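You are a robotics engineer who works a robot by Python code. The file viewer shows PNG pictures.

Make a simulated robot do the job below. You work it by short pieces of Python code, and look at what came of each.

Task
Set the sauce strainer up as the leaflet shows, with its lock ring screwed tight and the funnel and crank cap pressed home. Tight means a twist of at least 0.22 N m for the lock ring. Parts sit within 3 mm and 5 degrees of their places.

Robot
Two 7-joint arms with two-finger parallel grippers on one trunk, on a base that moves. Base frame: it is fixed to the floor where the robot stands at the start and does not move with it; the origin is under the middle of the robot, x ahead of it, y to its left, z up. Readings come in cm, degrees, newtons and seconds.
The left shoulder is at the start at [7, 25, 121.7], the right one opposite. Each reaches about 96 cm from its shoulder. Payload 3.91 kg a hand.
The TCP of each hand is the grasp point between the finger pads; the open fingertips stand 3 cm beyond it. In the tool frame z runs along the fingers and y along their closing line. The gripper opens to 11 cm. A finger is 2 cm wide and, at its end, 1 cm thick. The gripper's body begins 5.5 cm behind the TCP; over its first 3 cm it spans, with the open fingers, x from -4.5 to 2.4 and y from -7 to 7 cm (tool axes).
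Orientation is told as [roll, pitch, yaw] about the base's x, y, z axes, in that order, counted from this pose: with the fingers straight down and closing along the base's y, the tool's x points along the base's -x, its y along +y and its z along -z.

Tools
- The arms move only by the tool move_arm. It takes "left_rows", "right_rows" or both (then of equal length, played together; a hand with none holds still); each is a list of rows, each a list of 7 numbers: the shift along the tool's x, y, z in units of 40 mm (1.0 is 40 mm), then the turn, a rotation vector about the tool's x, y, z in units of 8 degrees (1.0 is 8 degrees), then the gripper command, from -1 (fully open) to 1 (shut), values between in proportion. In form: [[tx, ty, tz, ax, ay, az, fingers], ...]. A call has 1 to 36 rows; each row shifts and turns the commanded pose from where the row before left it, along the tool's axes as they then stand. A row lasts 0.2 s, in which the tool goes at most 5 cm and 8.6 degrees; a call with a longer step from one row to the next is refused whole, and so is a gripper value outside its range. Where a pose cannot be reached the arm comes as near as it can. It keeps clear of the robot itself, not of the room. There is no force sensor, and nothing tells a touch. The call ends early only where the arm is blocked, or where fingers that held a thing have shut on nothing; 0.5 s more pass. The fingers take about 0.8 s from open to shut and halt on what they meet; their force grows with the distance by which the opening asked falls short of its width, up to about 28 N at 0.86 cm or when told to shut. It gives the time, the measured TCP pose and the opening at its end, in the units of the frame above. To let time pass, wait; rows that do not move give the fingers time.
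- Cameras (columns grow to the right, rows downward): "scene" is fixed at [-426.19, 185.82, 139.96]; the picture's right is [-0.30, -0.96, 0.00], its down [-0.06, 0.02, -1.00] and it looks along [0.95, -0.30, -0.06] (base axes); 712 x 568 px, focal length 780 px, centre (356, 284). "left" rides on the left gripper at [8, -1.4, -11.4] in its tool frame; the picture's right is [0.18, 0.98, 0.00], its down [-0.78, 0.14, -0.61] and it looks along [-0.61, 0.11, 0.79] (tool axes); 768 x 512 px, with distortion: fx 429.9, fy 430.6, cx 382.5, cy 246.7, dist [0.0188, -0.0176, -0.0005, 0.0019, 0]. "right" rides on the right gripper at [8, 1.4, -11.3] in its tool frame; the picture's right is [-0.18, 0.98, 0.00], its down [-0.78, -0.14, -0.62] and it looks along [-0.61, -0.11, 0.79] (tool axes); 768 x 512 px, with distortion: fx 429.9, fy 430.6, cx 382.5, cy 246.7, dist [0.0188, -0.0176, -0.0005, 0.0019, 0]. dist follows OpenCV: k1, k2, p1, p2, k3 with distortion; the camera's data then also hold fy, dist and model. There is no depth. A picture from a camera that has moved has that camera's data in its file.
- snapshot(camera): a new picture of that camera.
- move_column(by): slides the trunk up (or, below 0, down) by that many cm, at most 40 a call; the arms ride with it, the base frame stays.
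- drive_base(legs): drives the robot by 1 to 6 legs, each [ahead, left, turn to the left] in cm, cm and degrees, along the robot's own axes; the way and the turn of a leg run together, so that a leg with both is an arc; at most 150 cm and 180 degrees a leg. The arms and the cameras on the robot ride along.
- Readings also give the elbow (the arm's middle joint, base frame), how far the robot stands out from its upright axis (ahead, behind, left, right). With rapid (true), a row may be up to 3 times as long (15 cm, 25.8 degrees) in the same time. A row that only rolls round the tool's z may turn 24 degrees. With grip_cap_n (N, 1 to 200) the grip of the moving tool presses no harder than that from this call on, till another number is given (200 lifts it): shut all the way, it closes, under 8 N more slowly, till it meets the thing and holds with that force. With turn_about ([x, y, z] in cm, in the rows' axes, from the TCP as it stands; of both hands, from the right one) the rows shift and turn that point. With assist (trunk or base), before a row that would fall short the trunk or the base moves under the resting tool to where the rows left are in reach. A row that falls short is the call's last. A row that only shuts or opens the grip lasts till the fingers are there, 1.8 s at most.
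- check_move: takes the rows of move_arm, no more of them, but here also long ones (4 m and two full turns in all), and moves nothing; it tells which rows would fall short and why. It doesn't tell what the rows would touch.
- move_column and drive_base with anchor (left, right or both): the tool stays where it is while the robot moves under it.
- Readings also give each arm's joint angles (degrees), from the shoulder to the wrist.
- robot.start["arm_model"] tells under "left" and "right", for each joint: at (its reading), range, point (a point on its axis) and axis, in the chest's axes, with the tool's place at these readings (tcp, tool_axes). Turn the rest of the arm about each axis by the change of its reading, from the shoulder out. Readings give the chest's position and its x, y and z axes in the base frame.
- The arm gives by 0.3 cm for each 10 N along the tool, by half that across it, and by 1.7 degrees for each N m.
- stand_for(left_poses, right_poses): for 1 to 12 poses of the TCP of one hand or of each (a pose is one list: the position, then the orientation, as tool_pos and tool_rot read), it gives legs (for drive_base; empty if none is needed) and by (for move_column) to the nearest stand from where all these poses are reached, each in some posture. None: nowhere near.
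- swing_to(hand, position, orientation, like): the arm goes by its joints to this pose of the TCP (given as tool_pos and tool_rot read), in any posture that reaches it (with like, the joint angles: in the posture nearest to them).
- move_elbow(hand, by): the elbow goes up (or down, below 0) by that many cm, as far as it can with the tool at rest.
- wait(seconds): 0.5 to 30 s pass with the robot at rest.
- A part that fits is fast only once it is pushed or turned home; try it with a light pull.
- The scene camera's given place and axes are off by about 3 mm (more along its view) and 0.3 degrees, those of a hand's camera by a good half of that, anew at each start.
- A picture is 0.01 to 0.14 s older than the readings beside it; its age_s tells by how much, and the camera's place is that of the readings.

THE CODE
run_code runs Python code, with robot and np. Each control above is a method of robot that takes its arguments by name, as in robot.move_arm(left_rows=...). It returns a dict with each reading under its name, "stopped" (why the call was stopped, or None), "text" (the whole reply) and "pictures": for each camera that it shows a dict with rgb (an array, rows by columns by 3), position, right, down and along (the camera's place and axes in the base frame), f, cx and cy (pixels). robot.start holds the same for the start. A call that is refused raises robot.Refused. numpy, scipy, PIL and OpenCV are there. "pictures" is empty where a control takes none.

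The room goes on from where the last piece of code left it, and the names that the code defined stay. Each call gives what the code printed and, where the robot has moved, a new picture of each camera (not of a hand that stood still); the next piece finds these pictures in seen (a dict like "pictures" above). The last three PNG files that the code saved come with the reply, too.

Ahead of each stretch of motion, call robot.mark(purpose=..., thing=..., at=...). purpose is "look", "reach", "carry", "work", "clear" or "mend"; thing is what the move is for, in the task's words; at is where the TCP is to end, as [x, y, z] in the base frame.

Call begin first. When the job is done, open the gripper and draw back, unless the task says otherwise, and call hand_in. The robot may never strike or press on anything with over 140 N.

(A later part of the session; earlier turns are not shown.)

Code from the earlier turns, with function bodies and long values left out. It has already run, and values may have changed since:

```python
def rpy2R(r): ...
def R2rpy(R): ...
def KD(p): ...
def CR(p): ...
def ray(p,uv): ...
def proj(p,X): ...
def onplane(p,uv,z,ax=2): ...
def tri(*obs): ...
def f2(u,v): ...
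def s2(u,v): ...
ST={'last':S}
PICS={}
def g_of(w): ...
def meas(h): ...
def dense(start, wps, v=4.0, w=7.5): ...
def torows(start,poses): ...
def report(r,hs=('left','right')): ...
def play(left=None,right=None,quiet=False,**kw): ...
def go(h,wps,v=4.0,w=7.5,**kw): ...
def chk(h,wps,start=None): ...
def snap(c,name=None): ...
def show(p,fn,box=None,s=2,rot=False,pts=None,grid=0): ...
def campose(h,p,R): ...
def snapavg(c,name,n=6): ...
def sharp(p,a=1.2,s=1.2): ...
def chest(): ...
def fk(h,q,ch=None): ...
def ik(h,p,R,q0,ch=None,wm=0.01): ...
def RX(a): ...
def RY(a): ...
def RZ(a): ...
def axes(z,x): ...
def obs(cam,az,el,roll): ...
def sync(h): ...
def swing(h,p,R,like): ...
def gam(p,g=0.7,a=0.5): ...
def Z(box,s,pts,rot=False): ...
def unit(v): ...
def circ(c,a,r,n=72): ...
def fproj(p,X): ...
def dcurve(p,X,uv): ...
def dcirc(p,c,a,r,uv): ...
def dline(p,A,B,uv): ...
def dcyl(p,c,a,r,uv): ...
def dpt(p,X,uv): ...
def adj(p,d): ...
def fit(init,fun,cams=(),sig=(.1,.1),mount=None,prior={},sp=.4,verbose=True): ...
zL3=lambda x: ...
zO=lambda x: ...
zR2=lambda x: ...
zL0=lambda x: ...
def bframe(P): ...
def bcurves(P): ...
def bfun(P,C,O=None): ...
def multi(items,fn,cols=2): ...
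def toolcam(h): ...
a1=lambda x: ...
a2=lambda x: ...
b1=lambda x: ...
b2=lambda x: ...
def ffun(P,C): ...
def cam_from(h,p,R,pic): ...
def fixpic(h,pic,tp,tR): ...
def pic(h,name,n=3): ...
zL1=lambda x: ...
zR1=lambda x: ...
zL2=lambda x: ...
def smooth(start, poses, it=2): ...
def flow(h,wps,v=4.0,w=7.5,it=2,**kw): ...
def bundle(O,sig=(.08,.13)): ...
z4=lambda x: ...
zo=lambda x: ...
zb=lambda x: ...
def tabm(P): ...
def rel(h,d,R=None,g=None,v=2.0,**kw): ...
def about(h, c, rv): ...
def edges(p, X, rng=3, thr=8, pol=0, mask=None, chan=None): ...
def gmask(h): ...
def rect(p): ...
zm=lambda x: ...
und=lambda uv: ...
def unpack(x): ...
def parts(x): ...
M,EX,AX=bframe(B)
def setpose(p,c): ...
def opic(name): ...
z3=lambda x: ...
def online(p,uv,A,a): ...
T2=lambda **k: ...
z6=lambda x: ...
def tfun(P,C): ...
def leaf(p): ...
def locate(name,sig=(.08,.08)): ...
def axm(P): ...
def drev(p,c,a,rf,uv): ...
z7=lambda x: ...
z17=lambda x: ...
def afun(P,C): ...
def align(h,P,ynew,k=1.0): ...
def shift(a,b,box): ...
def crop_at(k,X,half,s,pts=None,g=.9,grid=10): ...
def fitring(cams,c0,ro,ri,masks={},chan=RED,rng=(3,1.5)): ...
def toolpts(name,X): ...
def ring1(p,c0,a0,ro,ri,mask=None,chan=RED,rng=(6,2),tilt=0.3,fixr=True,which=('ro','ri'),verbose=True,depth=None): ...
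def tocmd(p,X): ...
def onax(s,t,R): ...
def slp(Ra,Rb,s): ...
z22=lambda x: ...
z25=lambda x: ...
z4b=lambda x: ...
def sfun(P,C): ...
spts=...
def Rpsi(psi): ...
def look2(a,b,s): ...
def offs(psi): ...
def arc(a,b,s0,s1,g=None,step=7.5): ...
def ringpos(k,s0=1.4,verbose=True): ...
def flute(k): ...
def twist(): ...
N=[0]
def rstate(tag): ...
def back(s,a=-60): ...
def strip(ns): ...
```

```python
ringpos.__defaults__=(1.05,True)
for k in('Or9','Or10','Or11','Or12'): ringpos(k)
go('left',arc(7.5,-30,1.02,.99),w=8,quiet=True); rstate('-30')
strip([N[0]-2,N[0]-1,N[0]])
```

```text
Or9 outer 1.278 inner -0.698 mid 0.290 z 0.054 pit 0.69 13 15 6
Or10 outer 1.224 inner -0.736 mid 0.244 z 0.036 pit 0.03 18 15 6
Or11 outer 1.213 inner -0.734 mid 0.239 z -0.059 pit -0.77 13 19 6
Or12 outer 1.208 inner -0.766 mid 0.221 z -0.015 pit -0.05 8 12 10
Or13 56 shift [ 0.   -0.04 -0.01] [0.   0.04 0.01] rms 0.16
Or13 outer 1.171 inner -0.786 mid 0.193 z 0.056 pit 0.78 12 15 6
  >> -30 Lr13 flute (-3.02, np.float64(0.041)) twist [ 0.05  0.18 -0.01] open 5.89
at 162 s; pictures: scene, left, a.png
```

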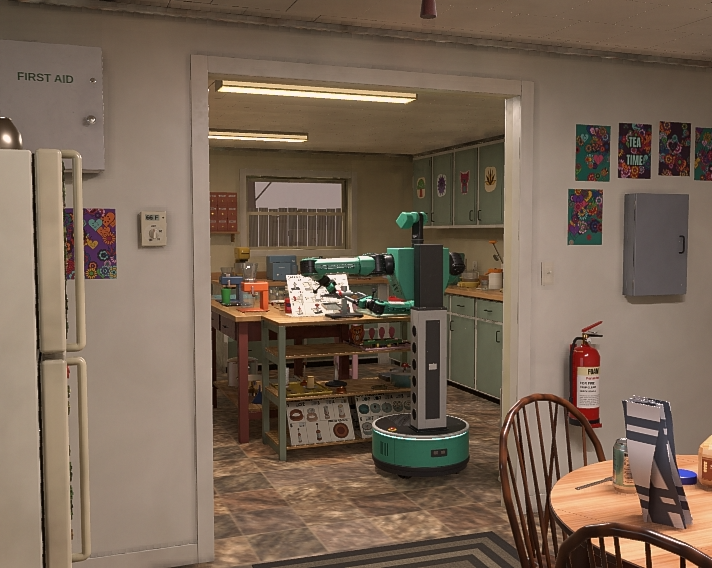

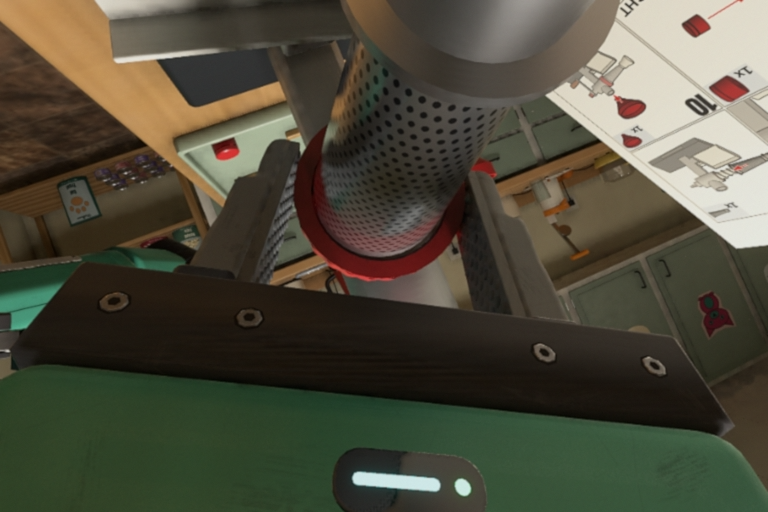

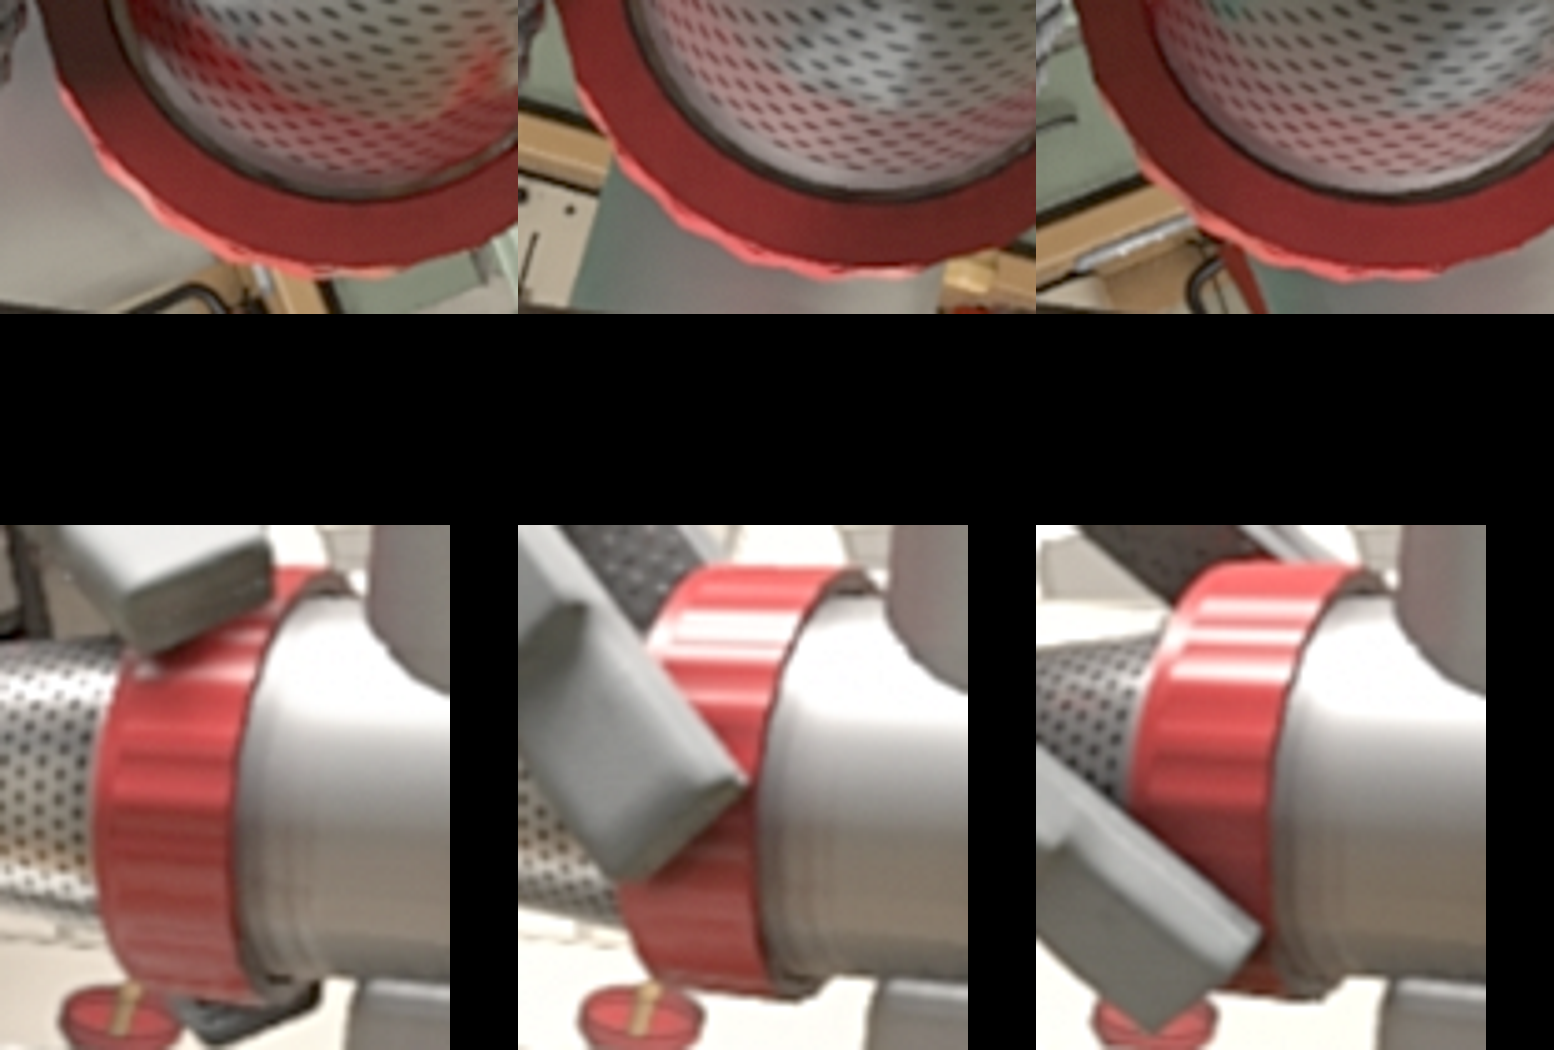

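```python
go('left',arc(-30,-60,.99,.95),w=8,quiet=True); rstate('-60')
if twist()[1]<.5 and abs(ST['last']['left_opening']-5.89)<.025:
    back(.98); rstate('start')
    go('left',arc(60,22.5,.97,.94),w=8,quiet=True); rstate('22.5')
strip([N[0]-2,N[0]-1,N[0]])
```

```text
Or14 55 shift [-0.01 -0.03 -0.  ] [0.02 0.01 0.01] rms 0.5
Or14 outer 1.120 inner -0.831 mid 0.144 z 0.055 pit 0.36 17 17 6
  >> -60 Lr14 flute (1.39, np.float64(0.02)) twist [-0.09  0.19  0.32] open 5.89
Or15 56 shift [-0.06 -0.01  0.02] [ 0.04 -0.01  0.02] rms 0.9
Or15 outer 1.111 inner -0.808 mid 0.152 z 0.022 pit 0.40 13 13 2
  >> start Lr15 flute (-0.96, np.float64(0.019)) twist [-0.33  0.84 -0.15] open 5.91
Or16 57 shift [-0.03 -0.01  0.01] [ 0.02 -0.    0.  ] rms 0.32
Or16 outer 1.091 inner -0.846 mid 0.122 z -0.012 pit -0.02 7 12 11
  >> 22.5 Lr16 flute (0.32, np.float64(0.048)) twist [-0.2   0.77 -0.36] open 5.92
at 169 s; pictures: scene, left, a.png
```

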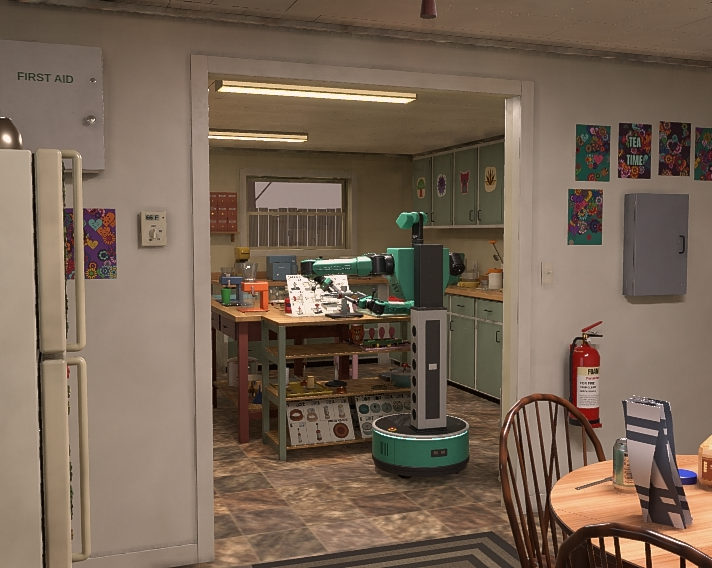

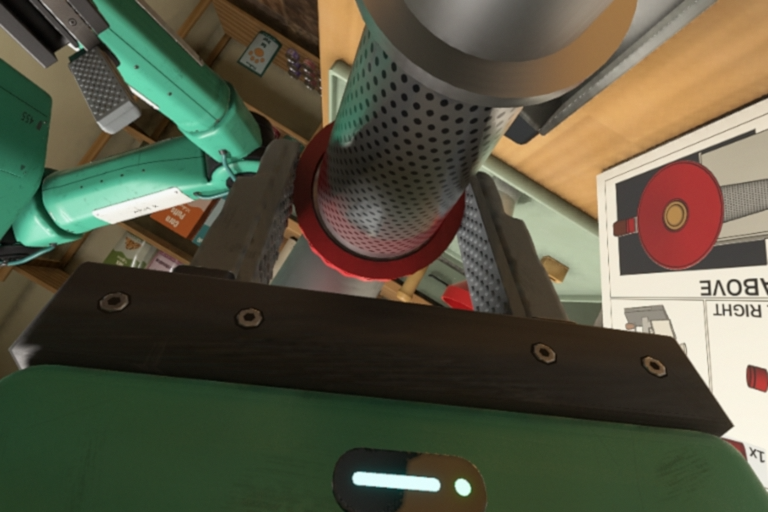

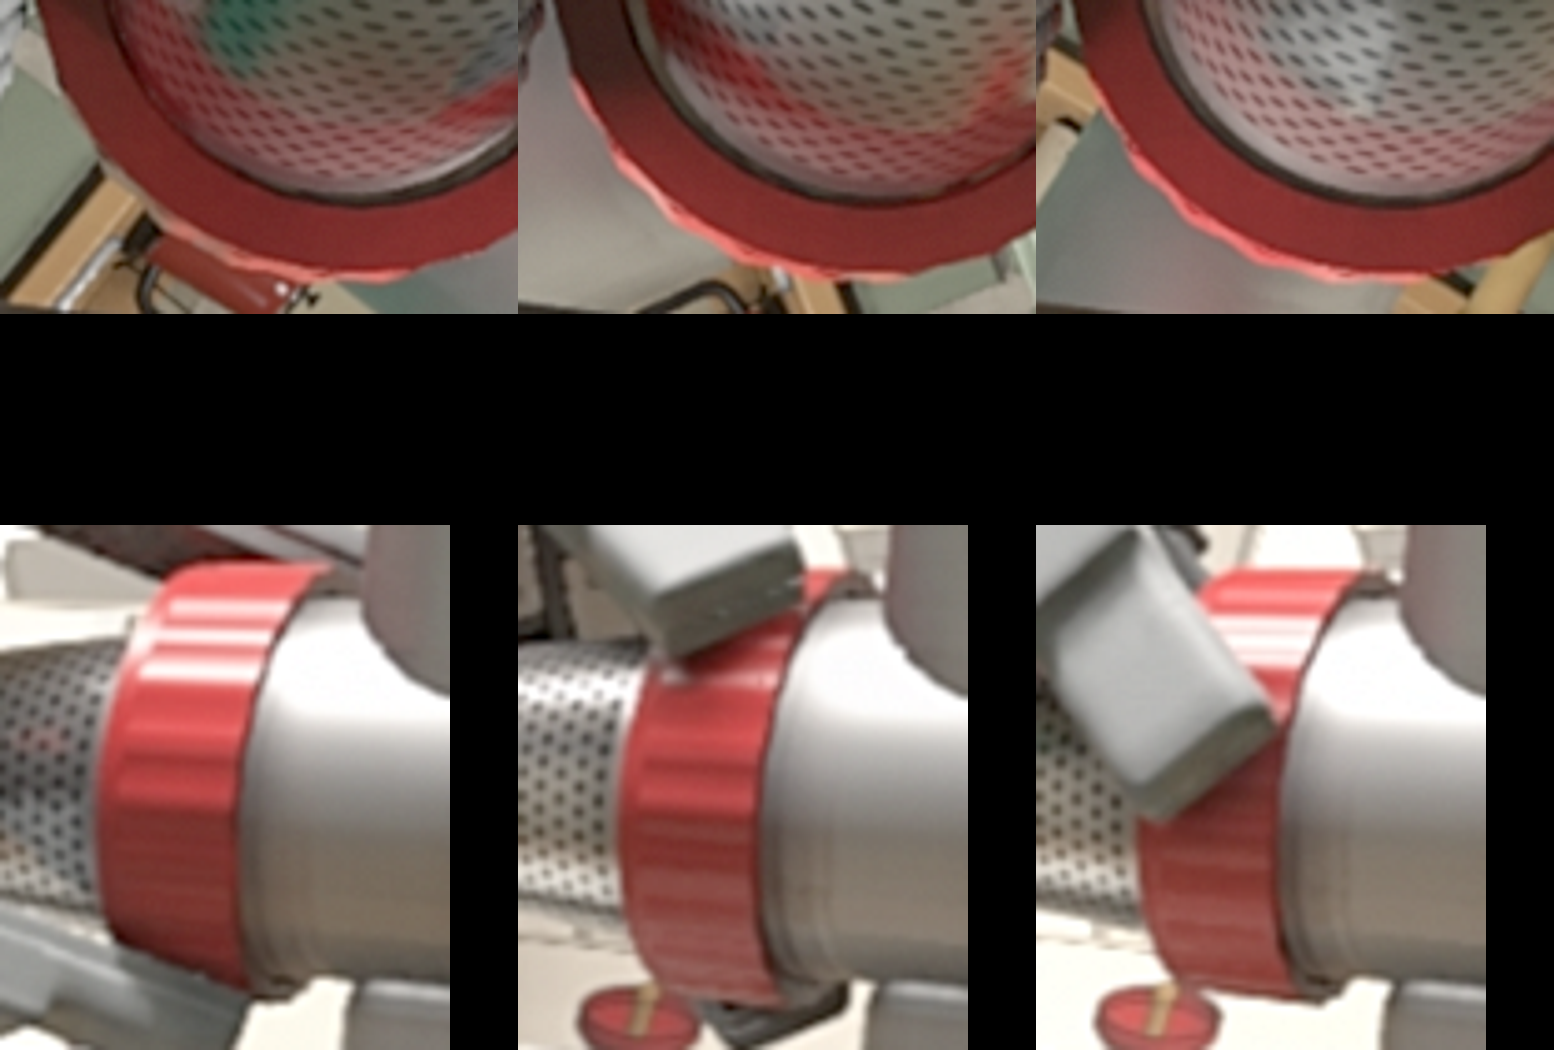

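```python
go('left',arc(22.5,-15,.94,.91),w=8,quiet=True); rstate('-15')
strip([N[0]-2,N[0]-1,N[0]])
```

```text
Or17 56 shift [-0.01 -0.02 -0.01] [0.   0.02 0.01] rms 0.48
Or17 outer 1.074 inner -0.880 mid 0.097 z 0.028 pit 0.18 12 14 6
  >> -15 Lr17 flute (0.59, np.float64(0.025)) twist [-0.27  0.64 -0.24] open 5.92
at 170 s; pictures: scene, left, a.png
```

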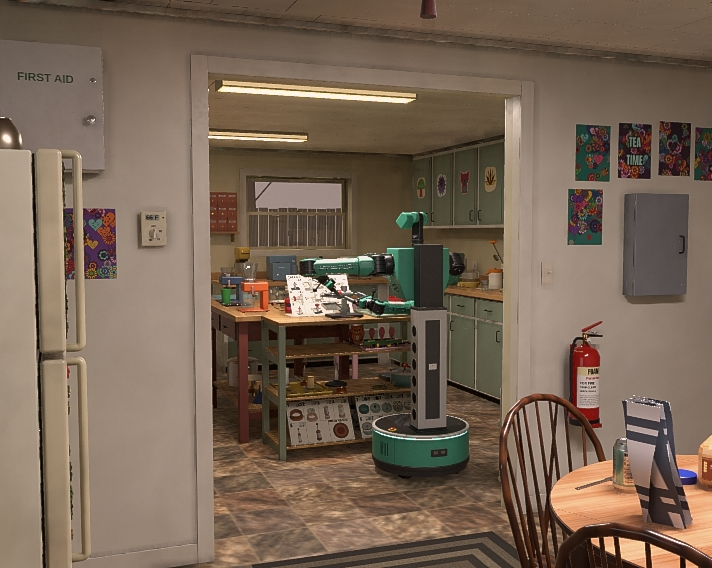

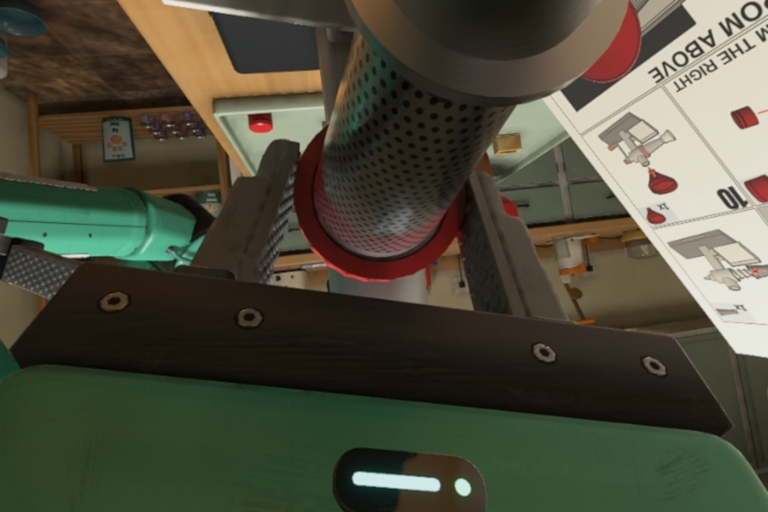

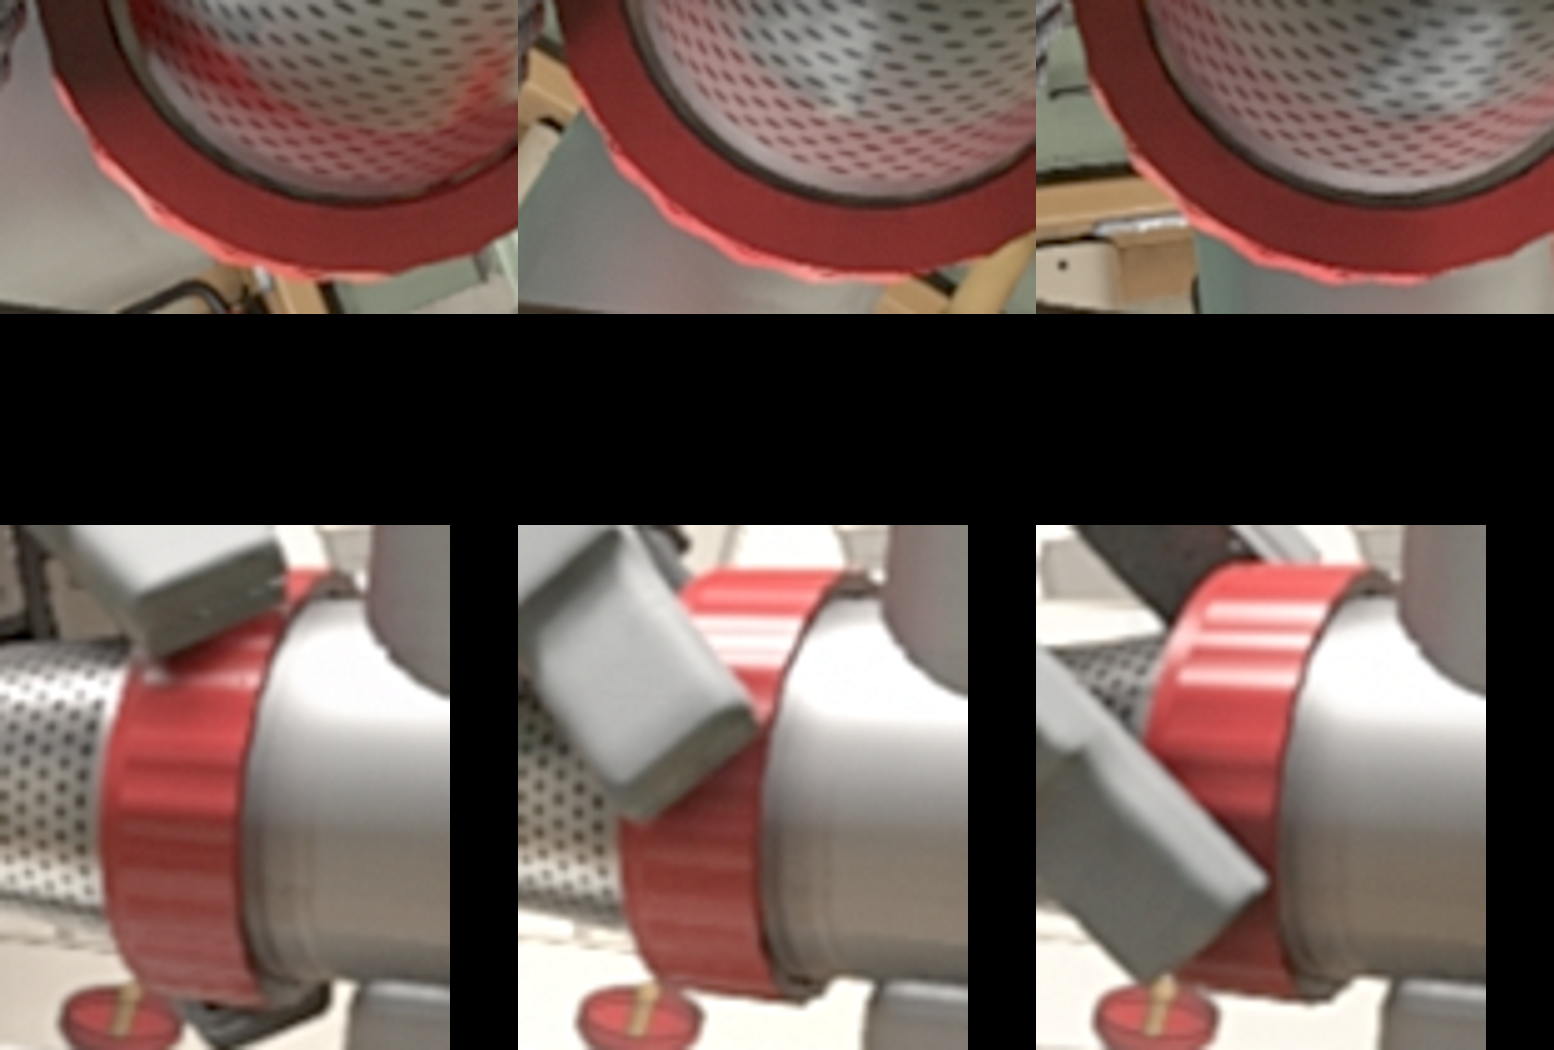

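```python
go('left',arc(-15,-37.5,.91,.89),w=8,quiet=True); rstate('-37')
if twist()[1]<.9 and abs(ST['last']['left_opening']-5.92)<.025:
    go('left',arc(-37.5,-60,.89,.86),w=8,quiet=True); rstate('-60')
strip([N[0]-2,N[0]-1,N[0]])
```

```text
Or18 59 shift [-0.01 -0.03 -0.01] [0.01 0.02 0.02] rms 0.55
Or18 outer 1.052 inner -0.890 mid 0.081 z 0.025 pit 0.15 13 14 6
  >> -37 Lr18 flute (-3.58, np.float64(0.031)) twist [-0.18  0.63 -0.11] open 5.92
Or19 53 shift [-0.01 -0.03  0.01] [0.01 0.04 0.04] rms 0.66
Or19 outer 1.052 inner -0.891 mid 0.081 z 0.069 pit 0.96 17 15 6
  >> -60 Lr19 flute (-1.65, np.float64(0.016)) twist [0.03 0.33 0.15] open 5.92
at 172 s; pictures: scene, left, a.png
```

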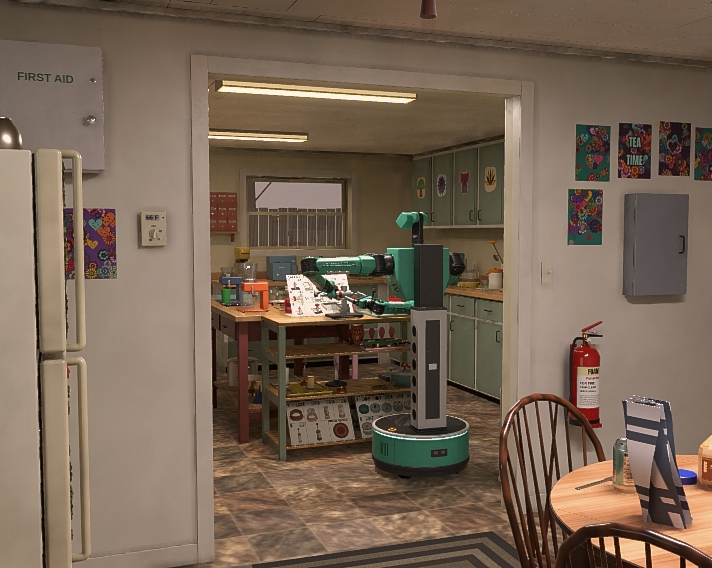

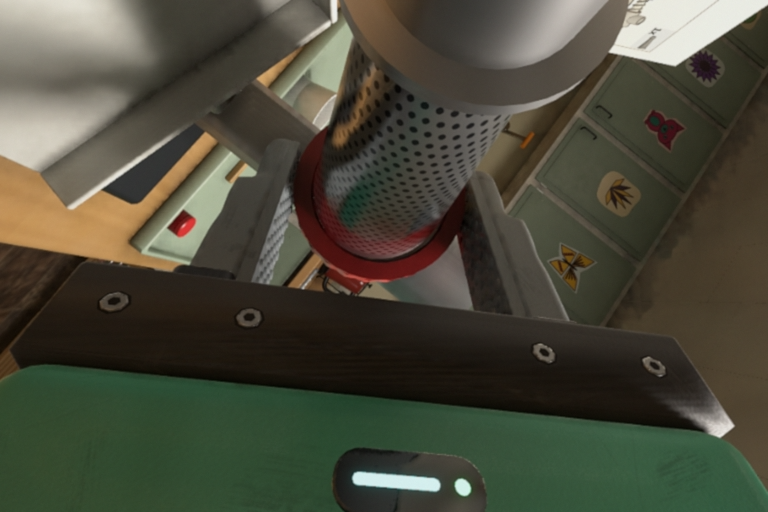

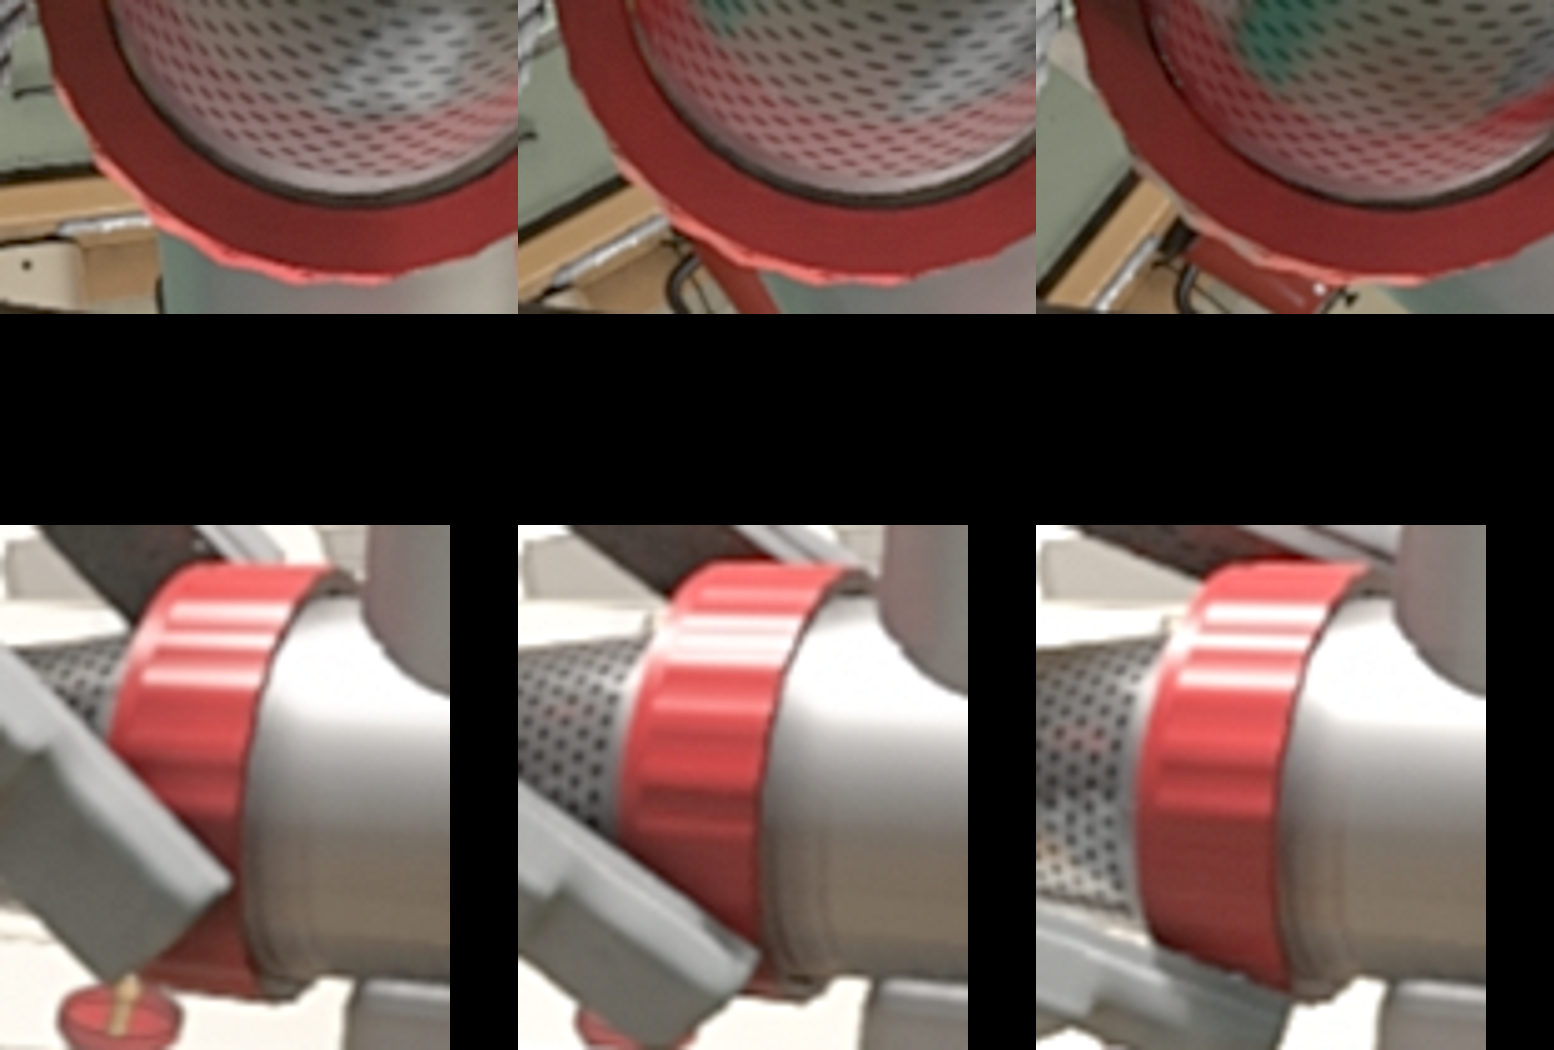

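```python
back(.92); rstate('start')
go('left',arc(60,22.5,.92,.89),w=8,quiet=True); rstate('22.5')
strip([N[0]-2,N[0]-1,N[0]])
```

```text
Or20 54 shift [-0.03 -0.02  0.01] [ 0.02 -0.01  0.03] rms 0.88
Or20 outer 1.005 inner -0.930 mid 0.038 z -0.045 pit -0.63 13 14 4
  >> start Lr20 flute (-0.23, np.float64(0.018)) twist [-0.25  0.91  0.15] open 5.84
Or21 59 shift [-0.04 -0.02  0.01] [ 0.03 -0.01 -0.  ] rms 0.45
Or21 outer 0.967 inner -0.944 mid 0.011 z 0.008 pit 0.05 3 6 6
  >> 22.5 Lr21 flute (1.16, np.float64(0.04)) twist [-0.23  0.84  0.08] open 5.83
at 179 s; pictures: scene, left, a.png
```

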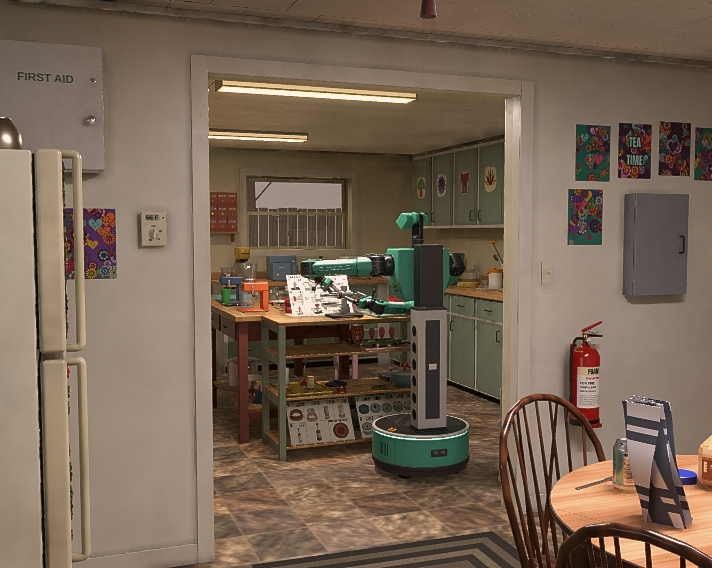

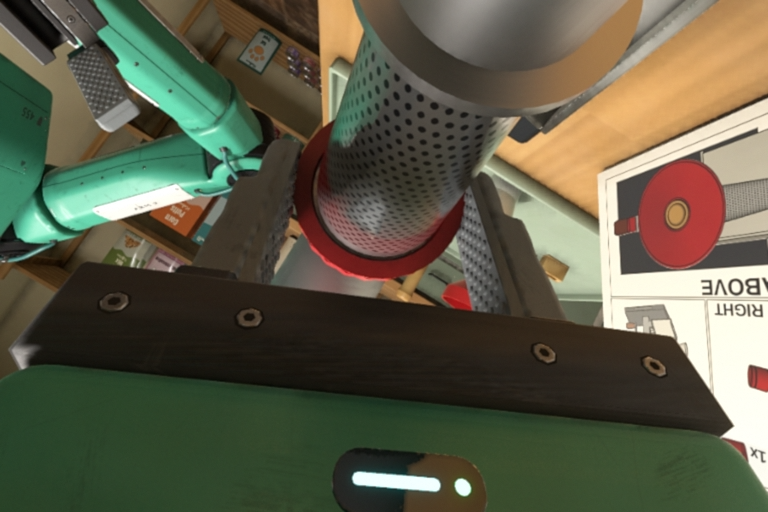

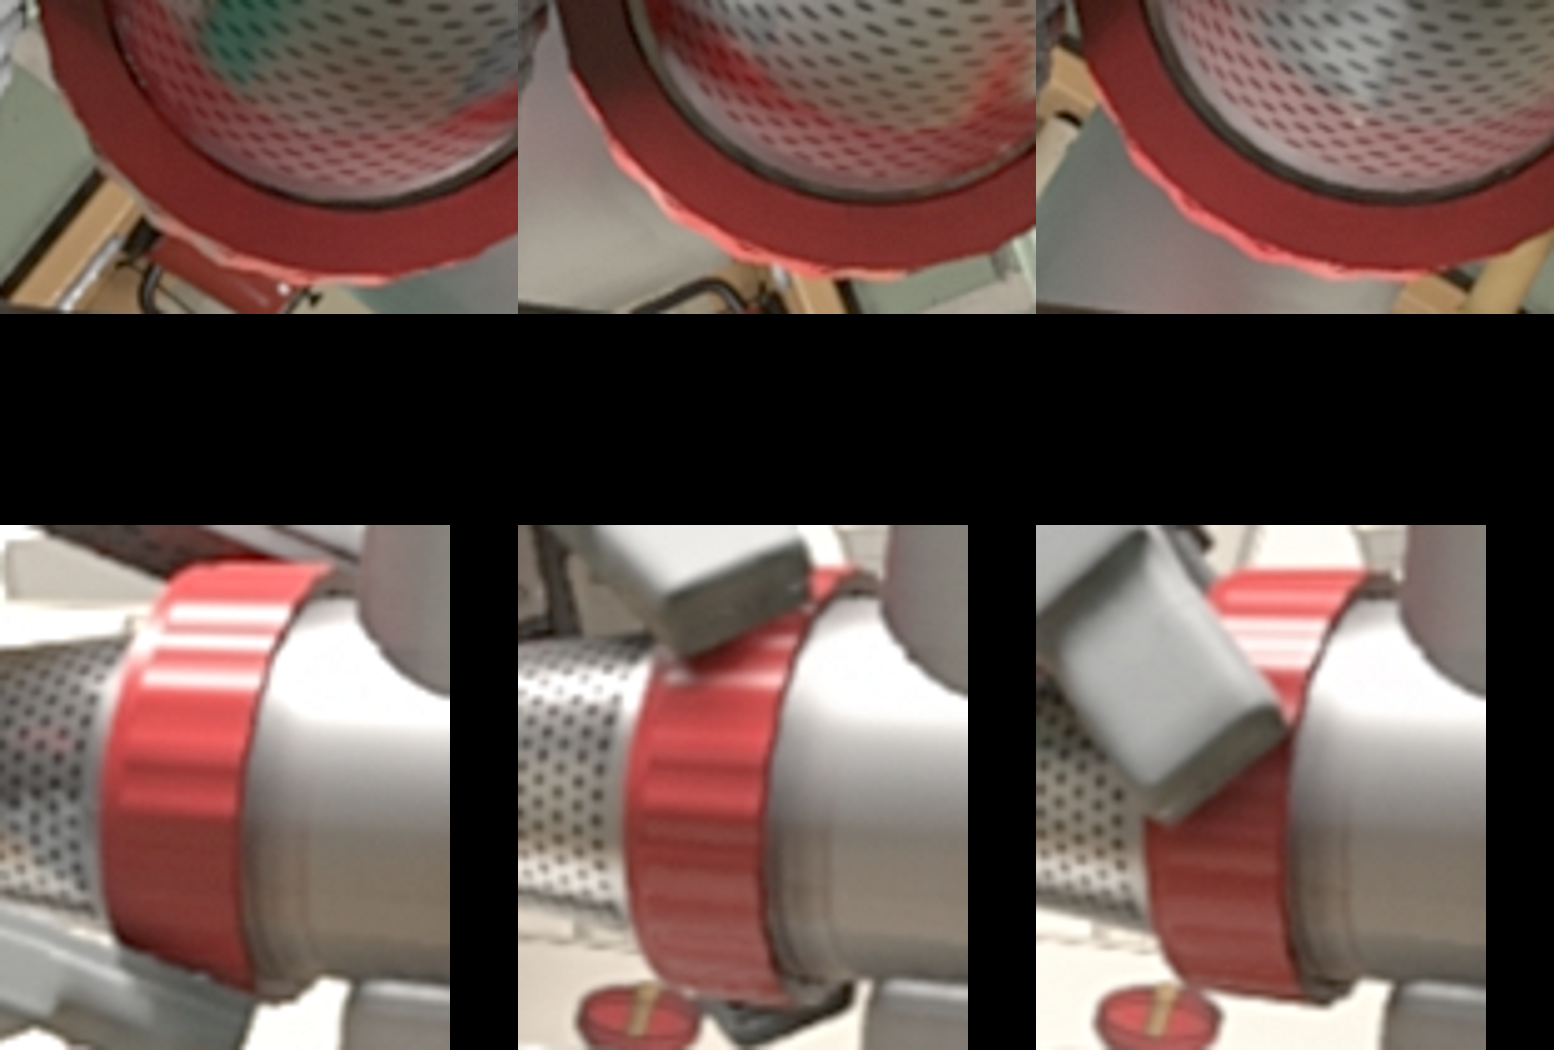

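```python
ringpos.__defaults__=(0.88,True)
go('left',arc(22.5,-15,.89,.84),w=8,quiet=True); rstate('-15')
strip([N[0]-2,N[0]-1,N[0]])
```

```text
Or22 57 shift [ 0.04 -0.02 -0.02] [-0.02  0.03  0.01] rms 0.27
Or22 outer 0.994 inner -0.969 mid 0.013 z 0.017 pit 0.44 12 13 6
  >> -15 Lr22 flute (-6.0, np.float64(0.034)) twist [-0.22  1.74  0.13] open 5.88
at 180 s; pictures: scene, left, a.png
```

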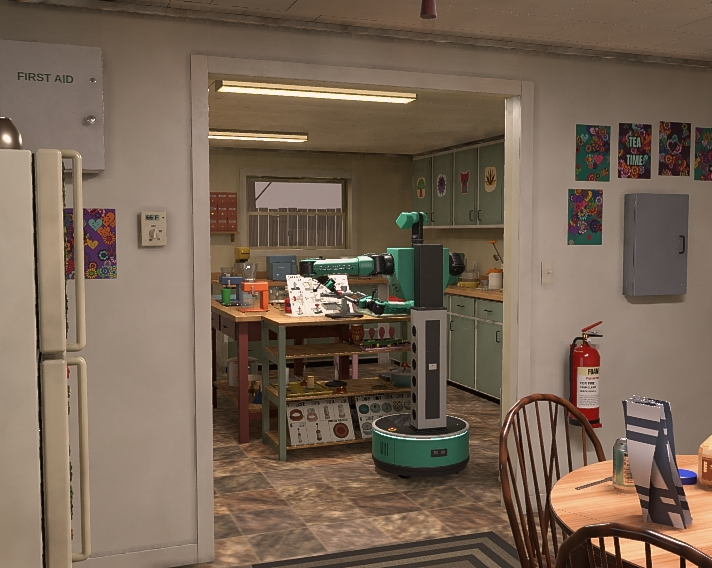

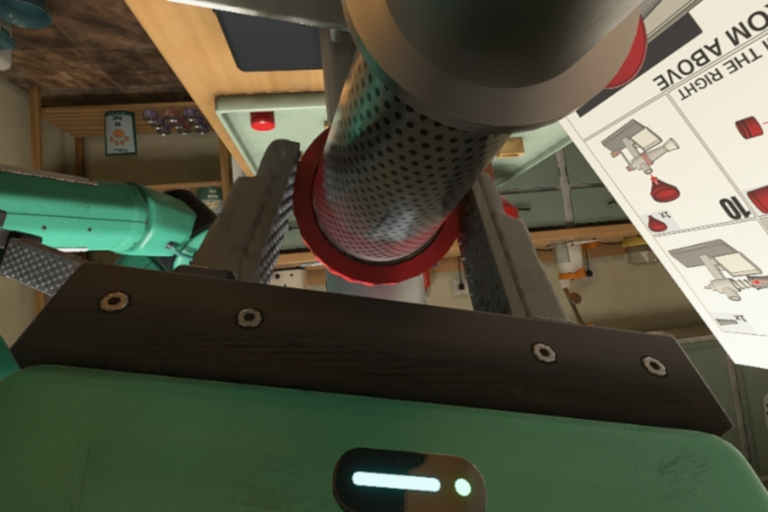

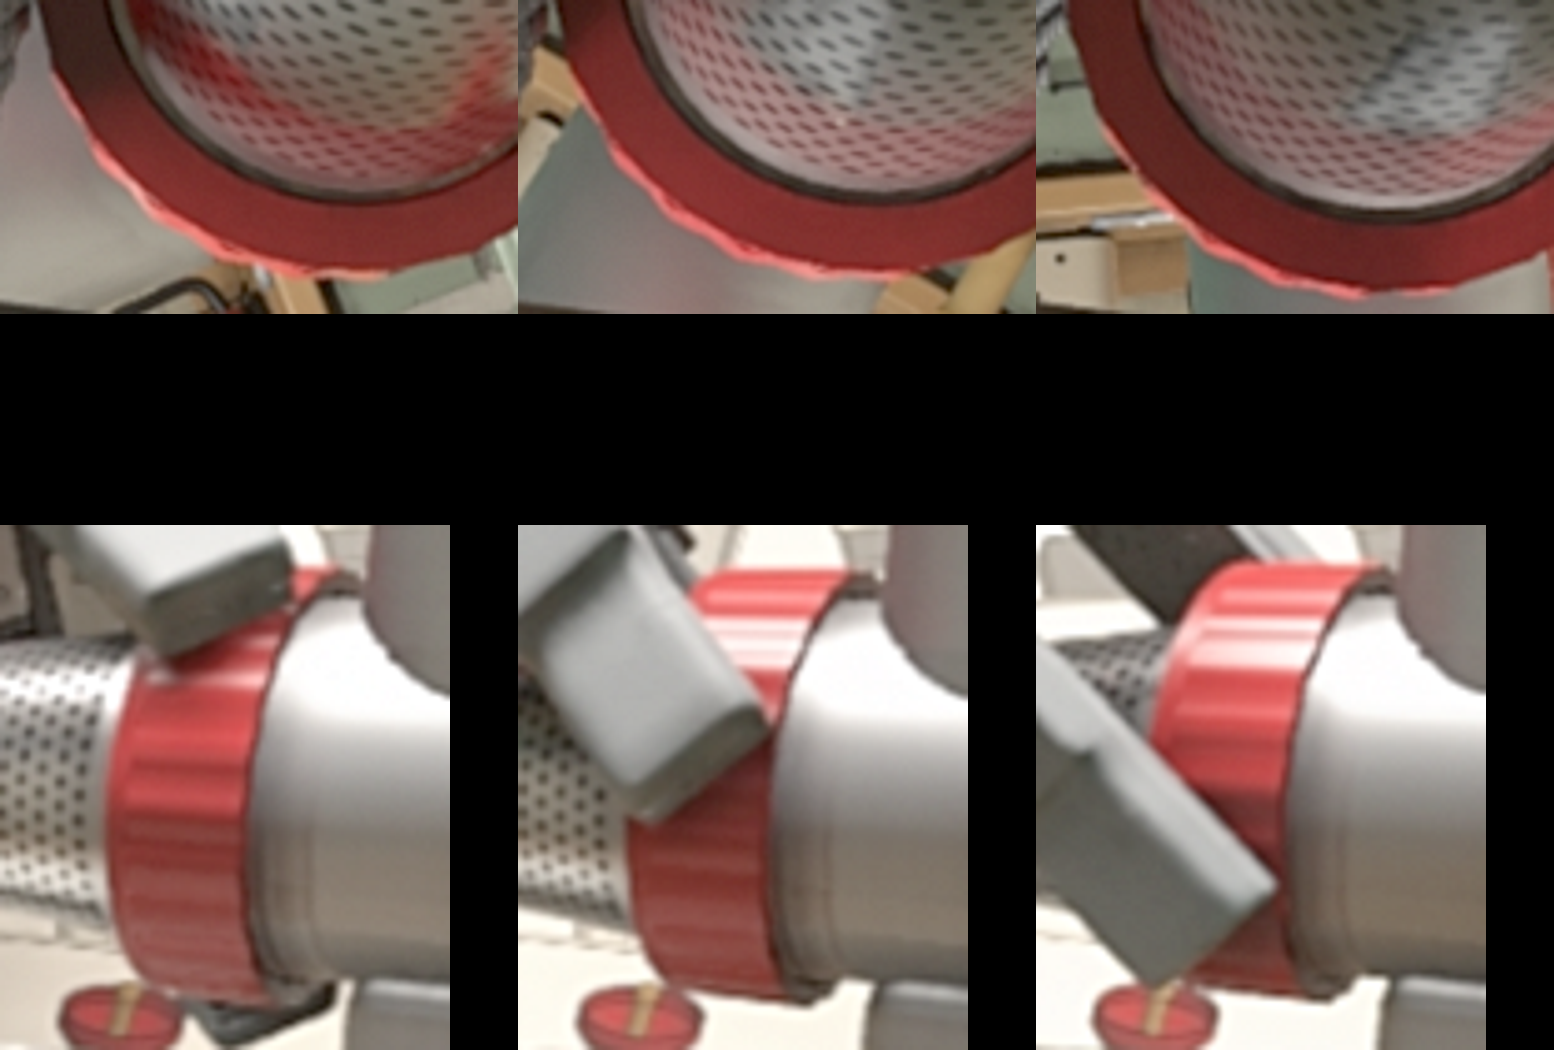

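```python
go('left',arc(-15,-20,.84,.84,None,2.5),w=8,quiet=True); rstate('-20')
strip([N[0]-1,N[0]])
show(gam(PICS[f'Or{N[0]}']),'b.png',(320,70,720,210),4,pts=fproj(PICS[f'Or{N[0]}'],np.r_[spts(M+AX*.3,AX)[:75],[M-AX*11.9]]))
multi([(gam(PICS['L22'],1),(400,0,530,130),5),(gam(PICS['L25'],1),(390,35,520,165),5),(gam(PICS['L4'],1),(350,30,445,125),6.8),(gam(PICS['R2'],1),(430,230,495,295),10)],'c.png')
```

```text
Or23 57 shift [-0.01  0.01  0.  ] [-0.   -0.01 -0.  ] rms 0.27
Or23 outer 0.983 inner -0.974 mid 0.004 z 0.025 pit 0.41 13 12 6
  >> -20 Lr23 flute (4.53, np.float64(0.044)) twist [-0.17  1.57 -0.05] open 5.93
at 181 s; pictures: scene, left, a.png, b.png, c.png
```

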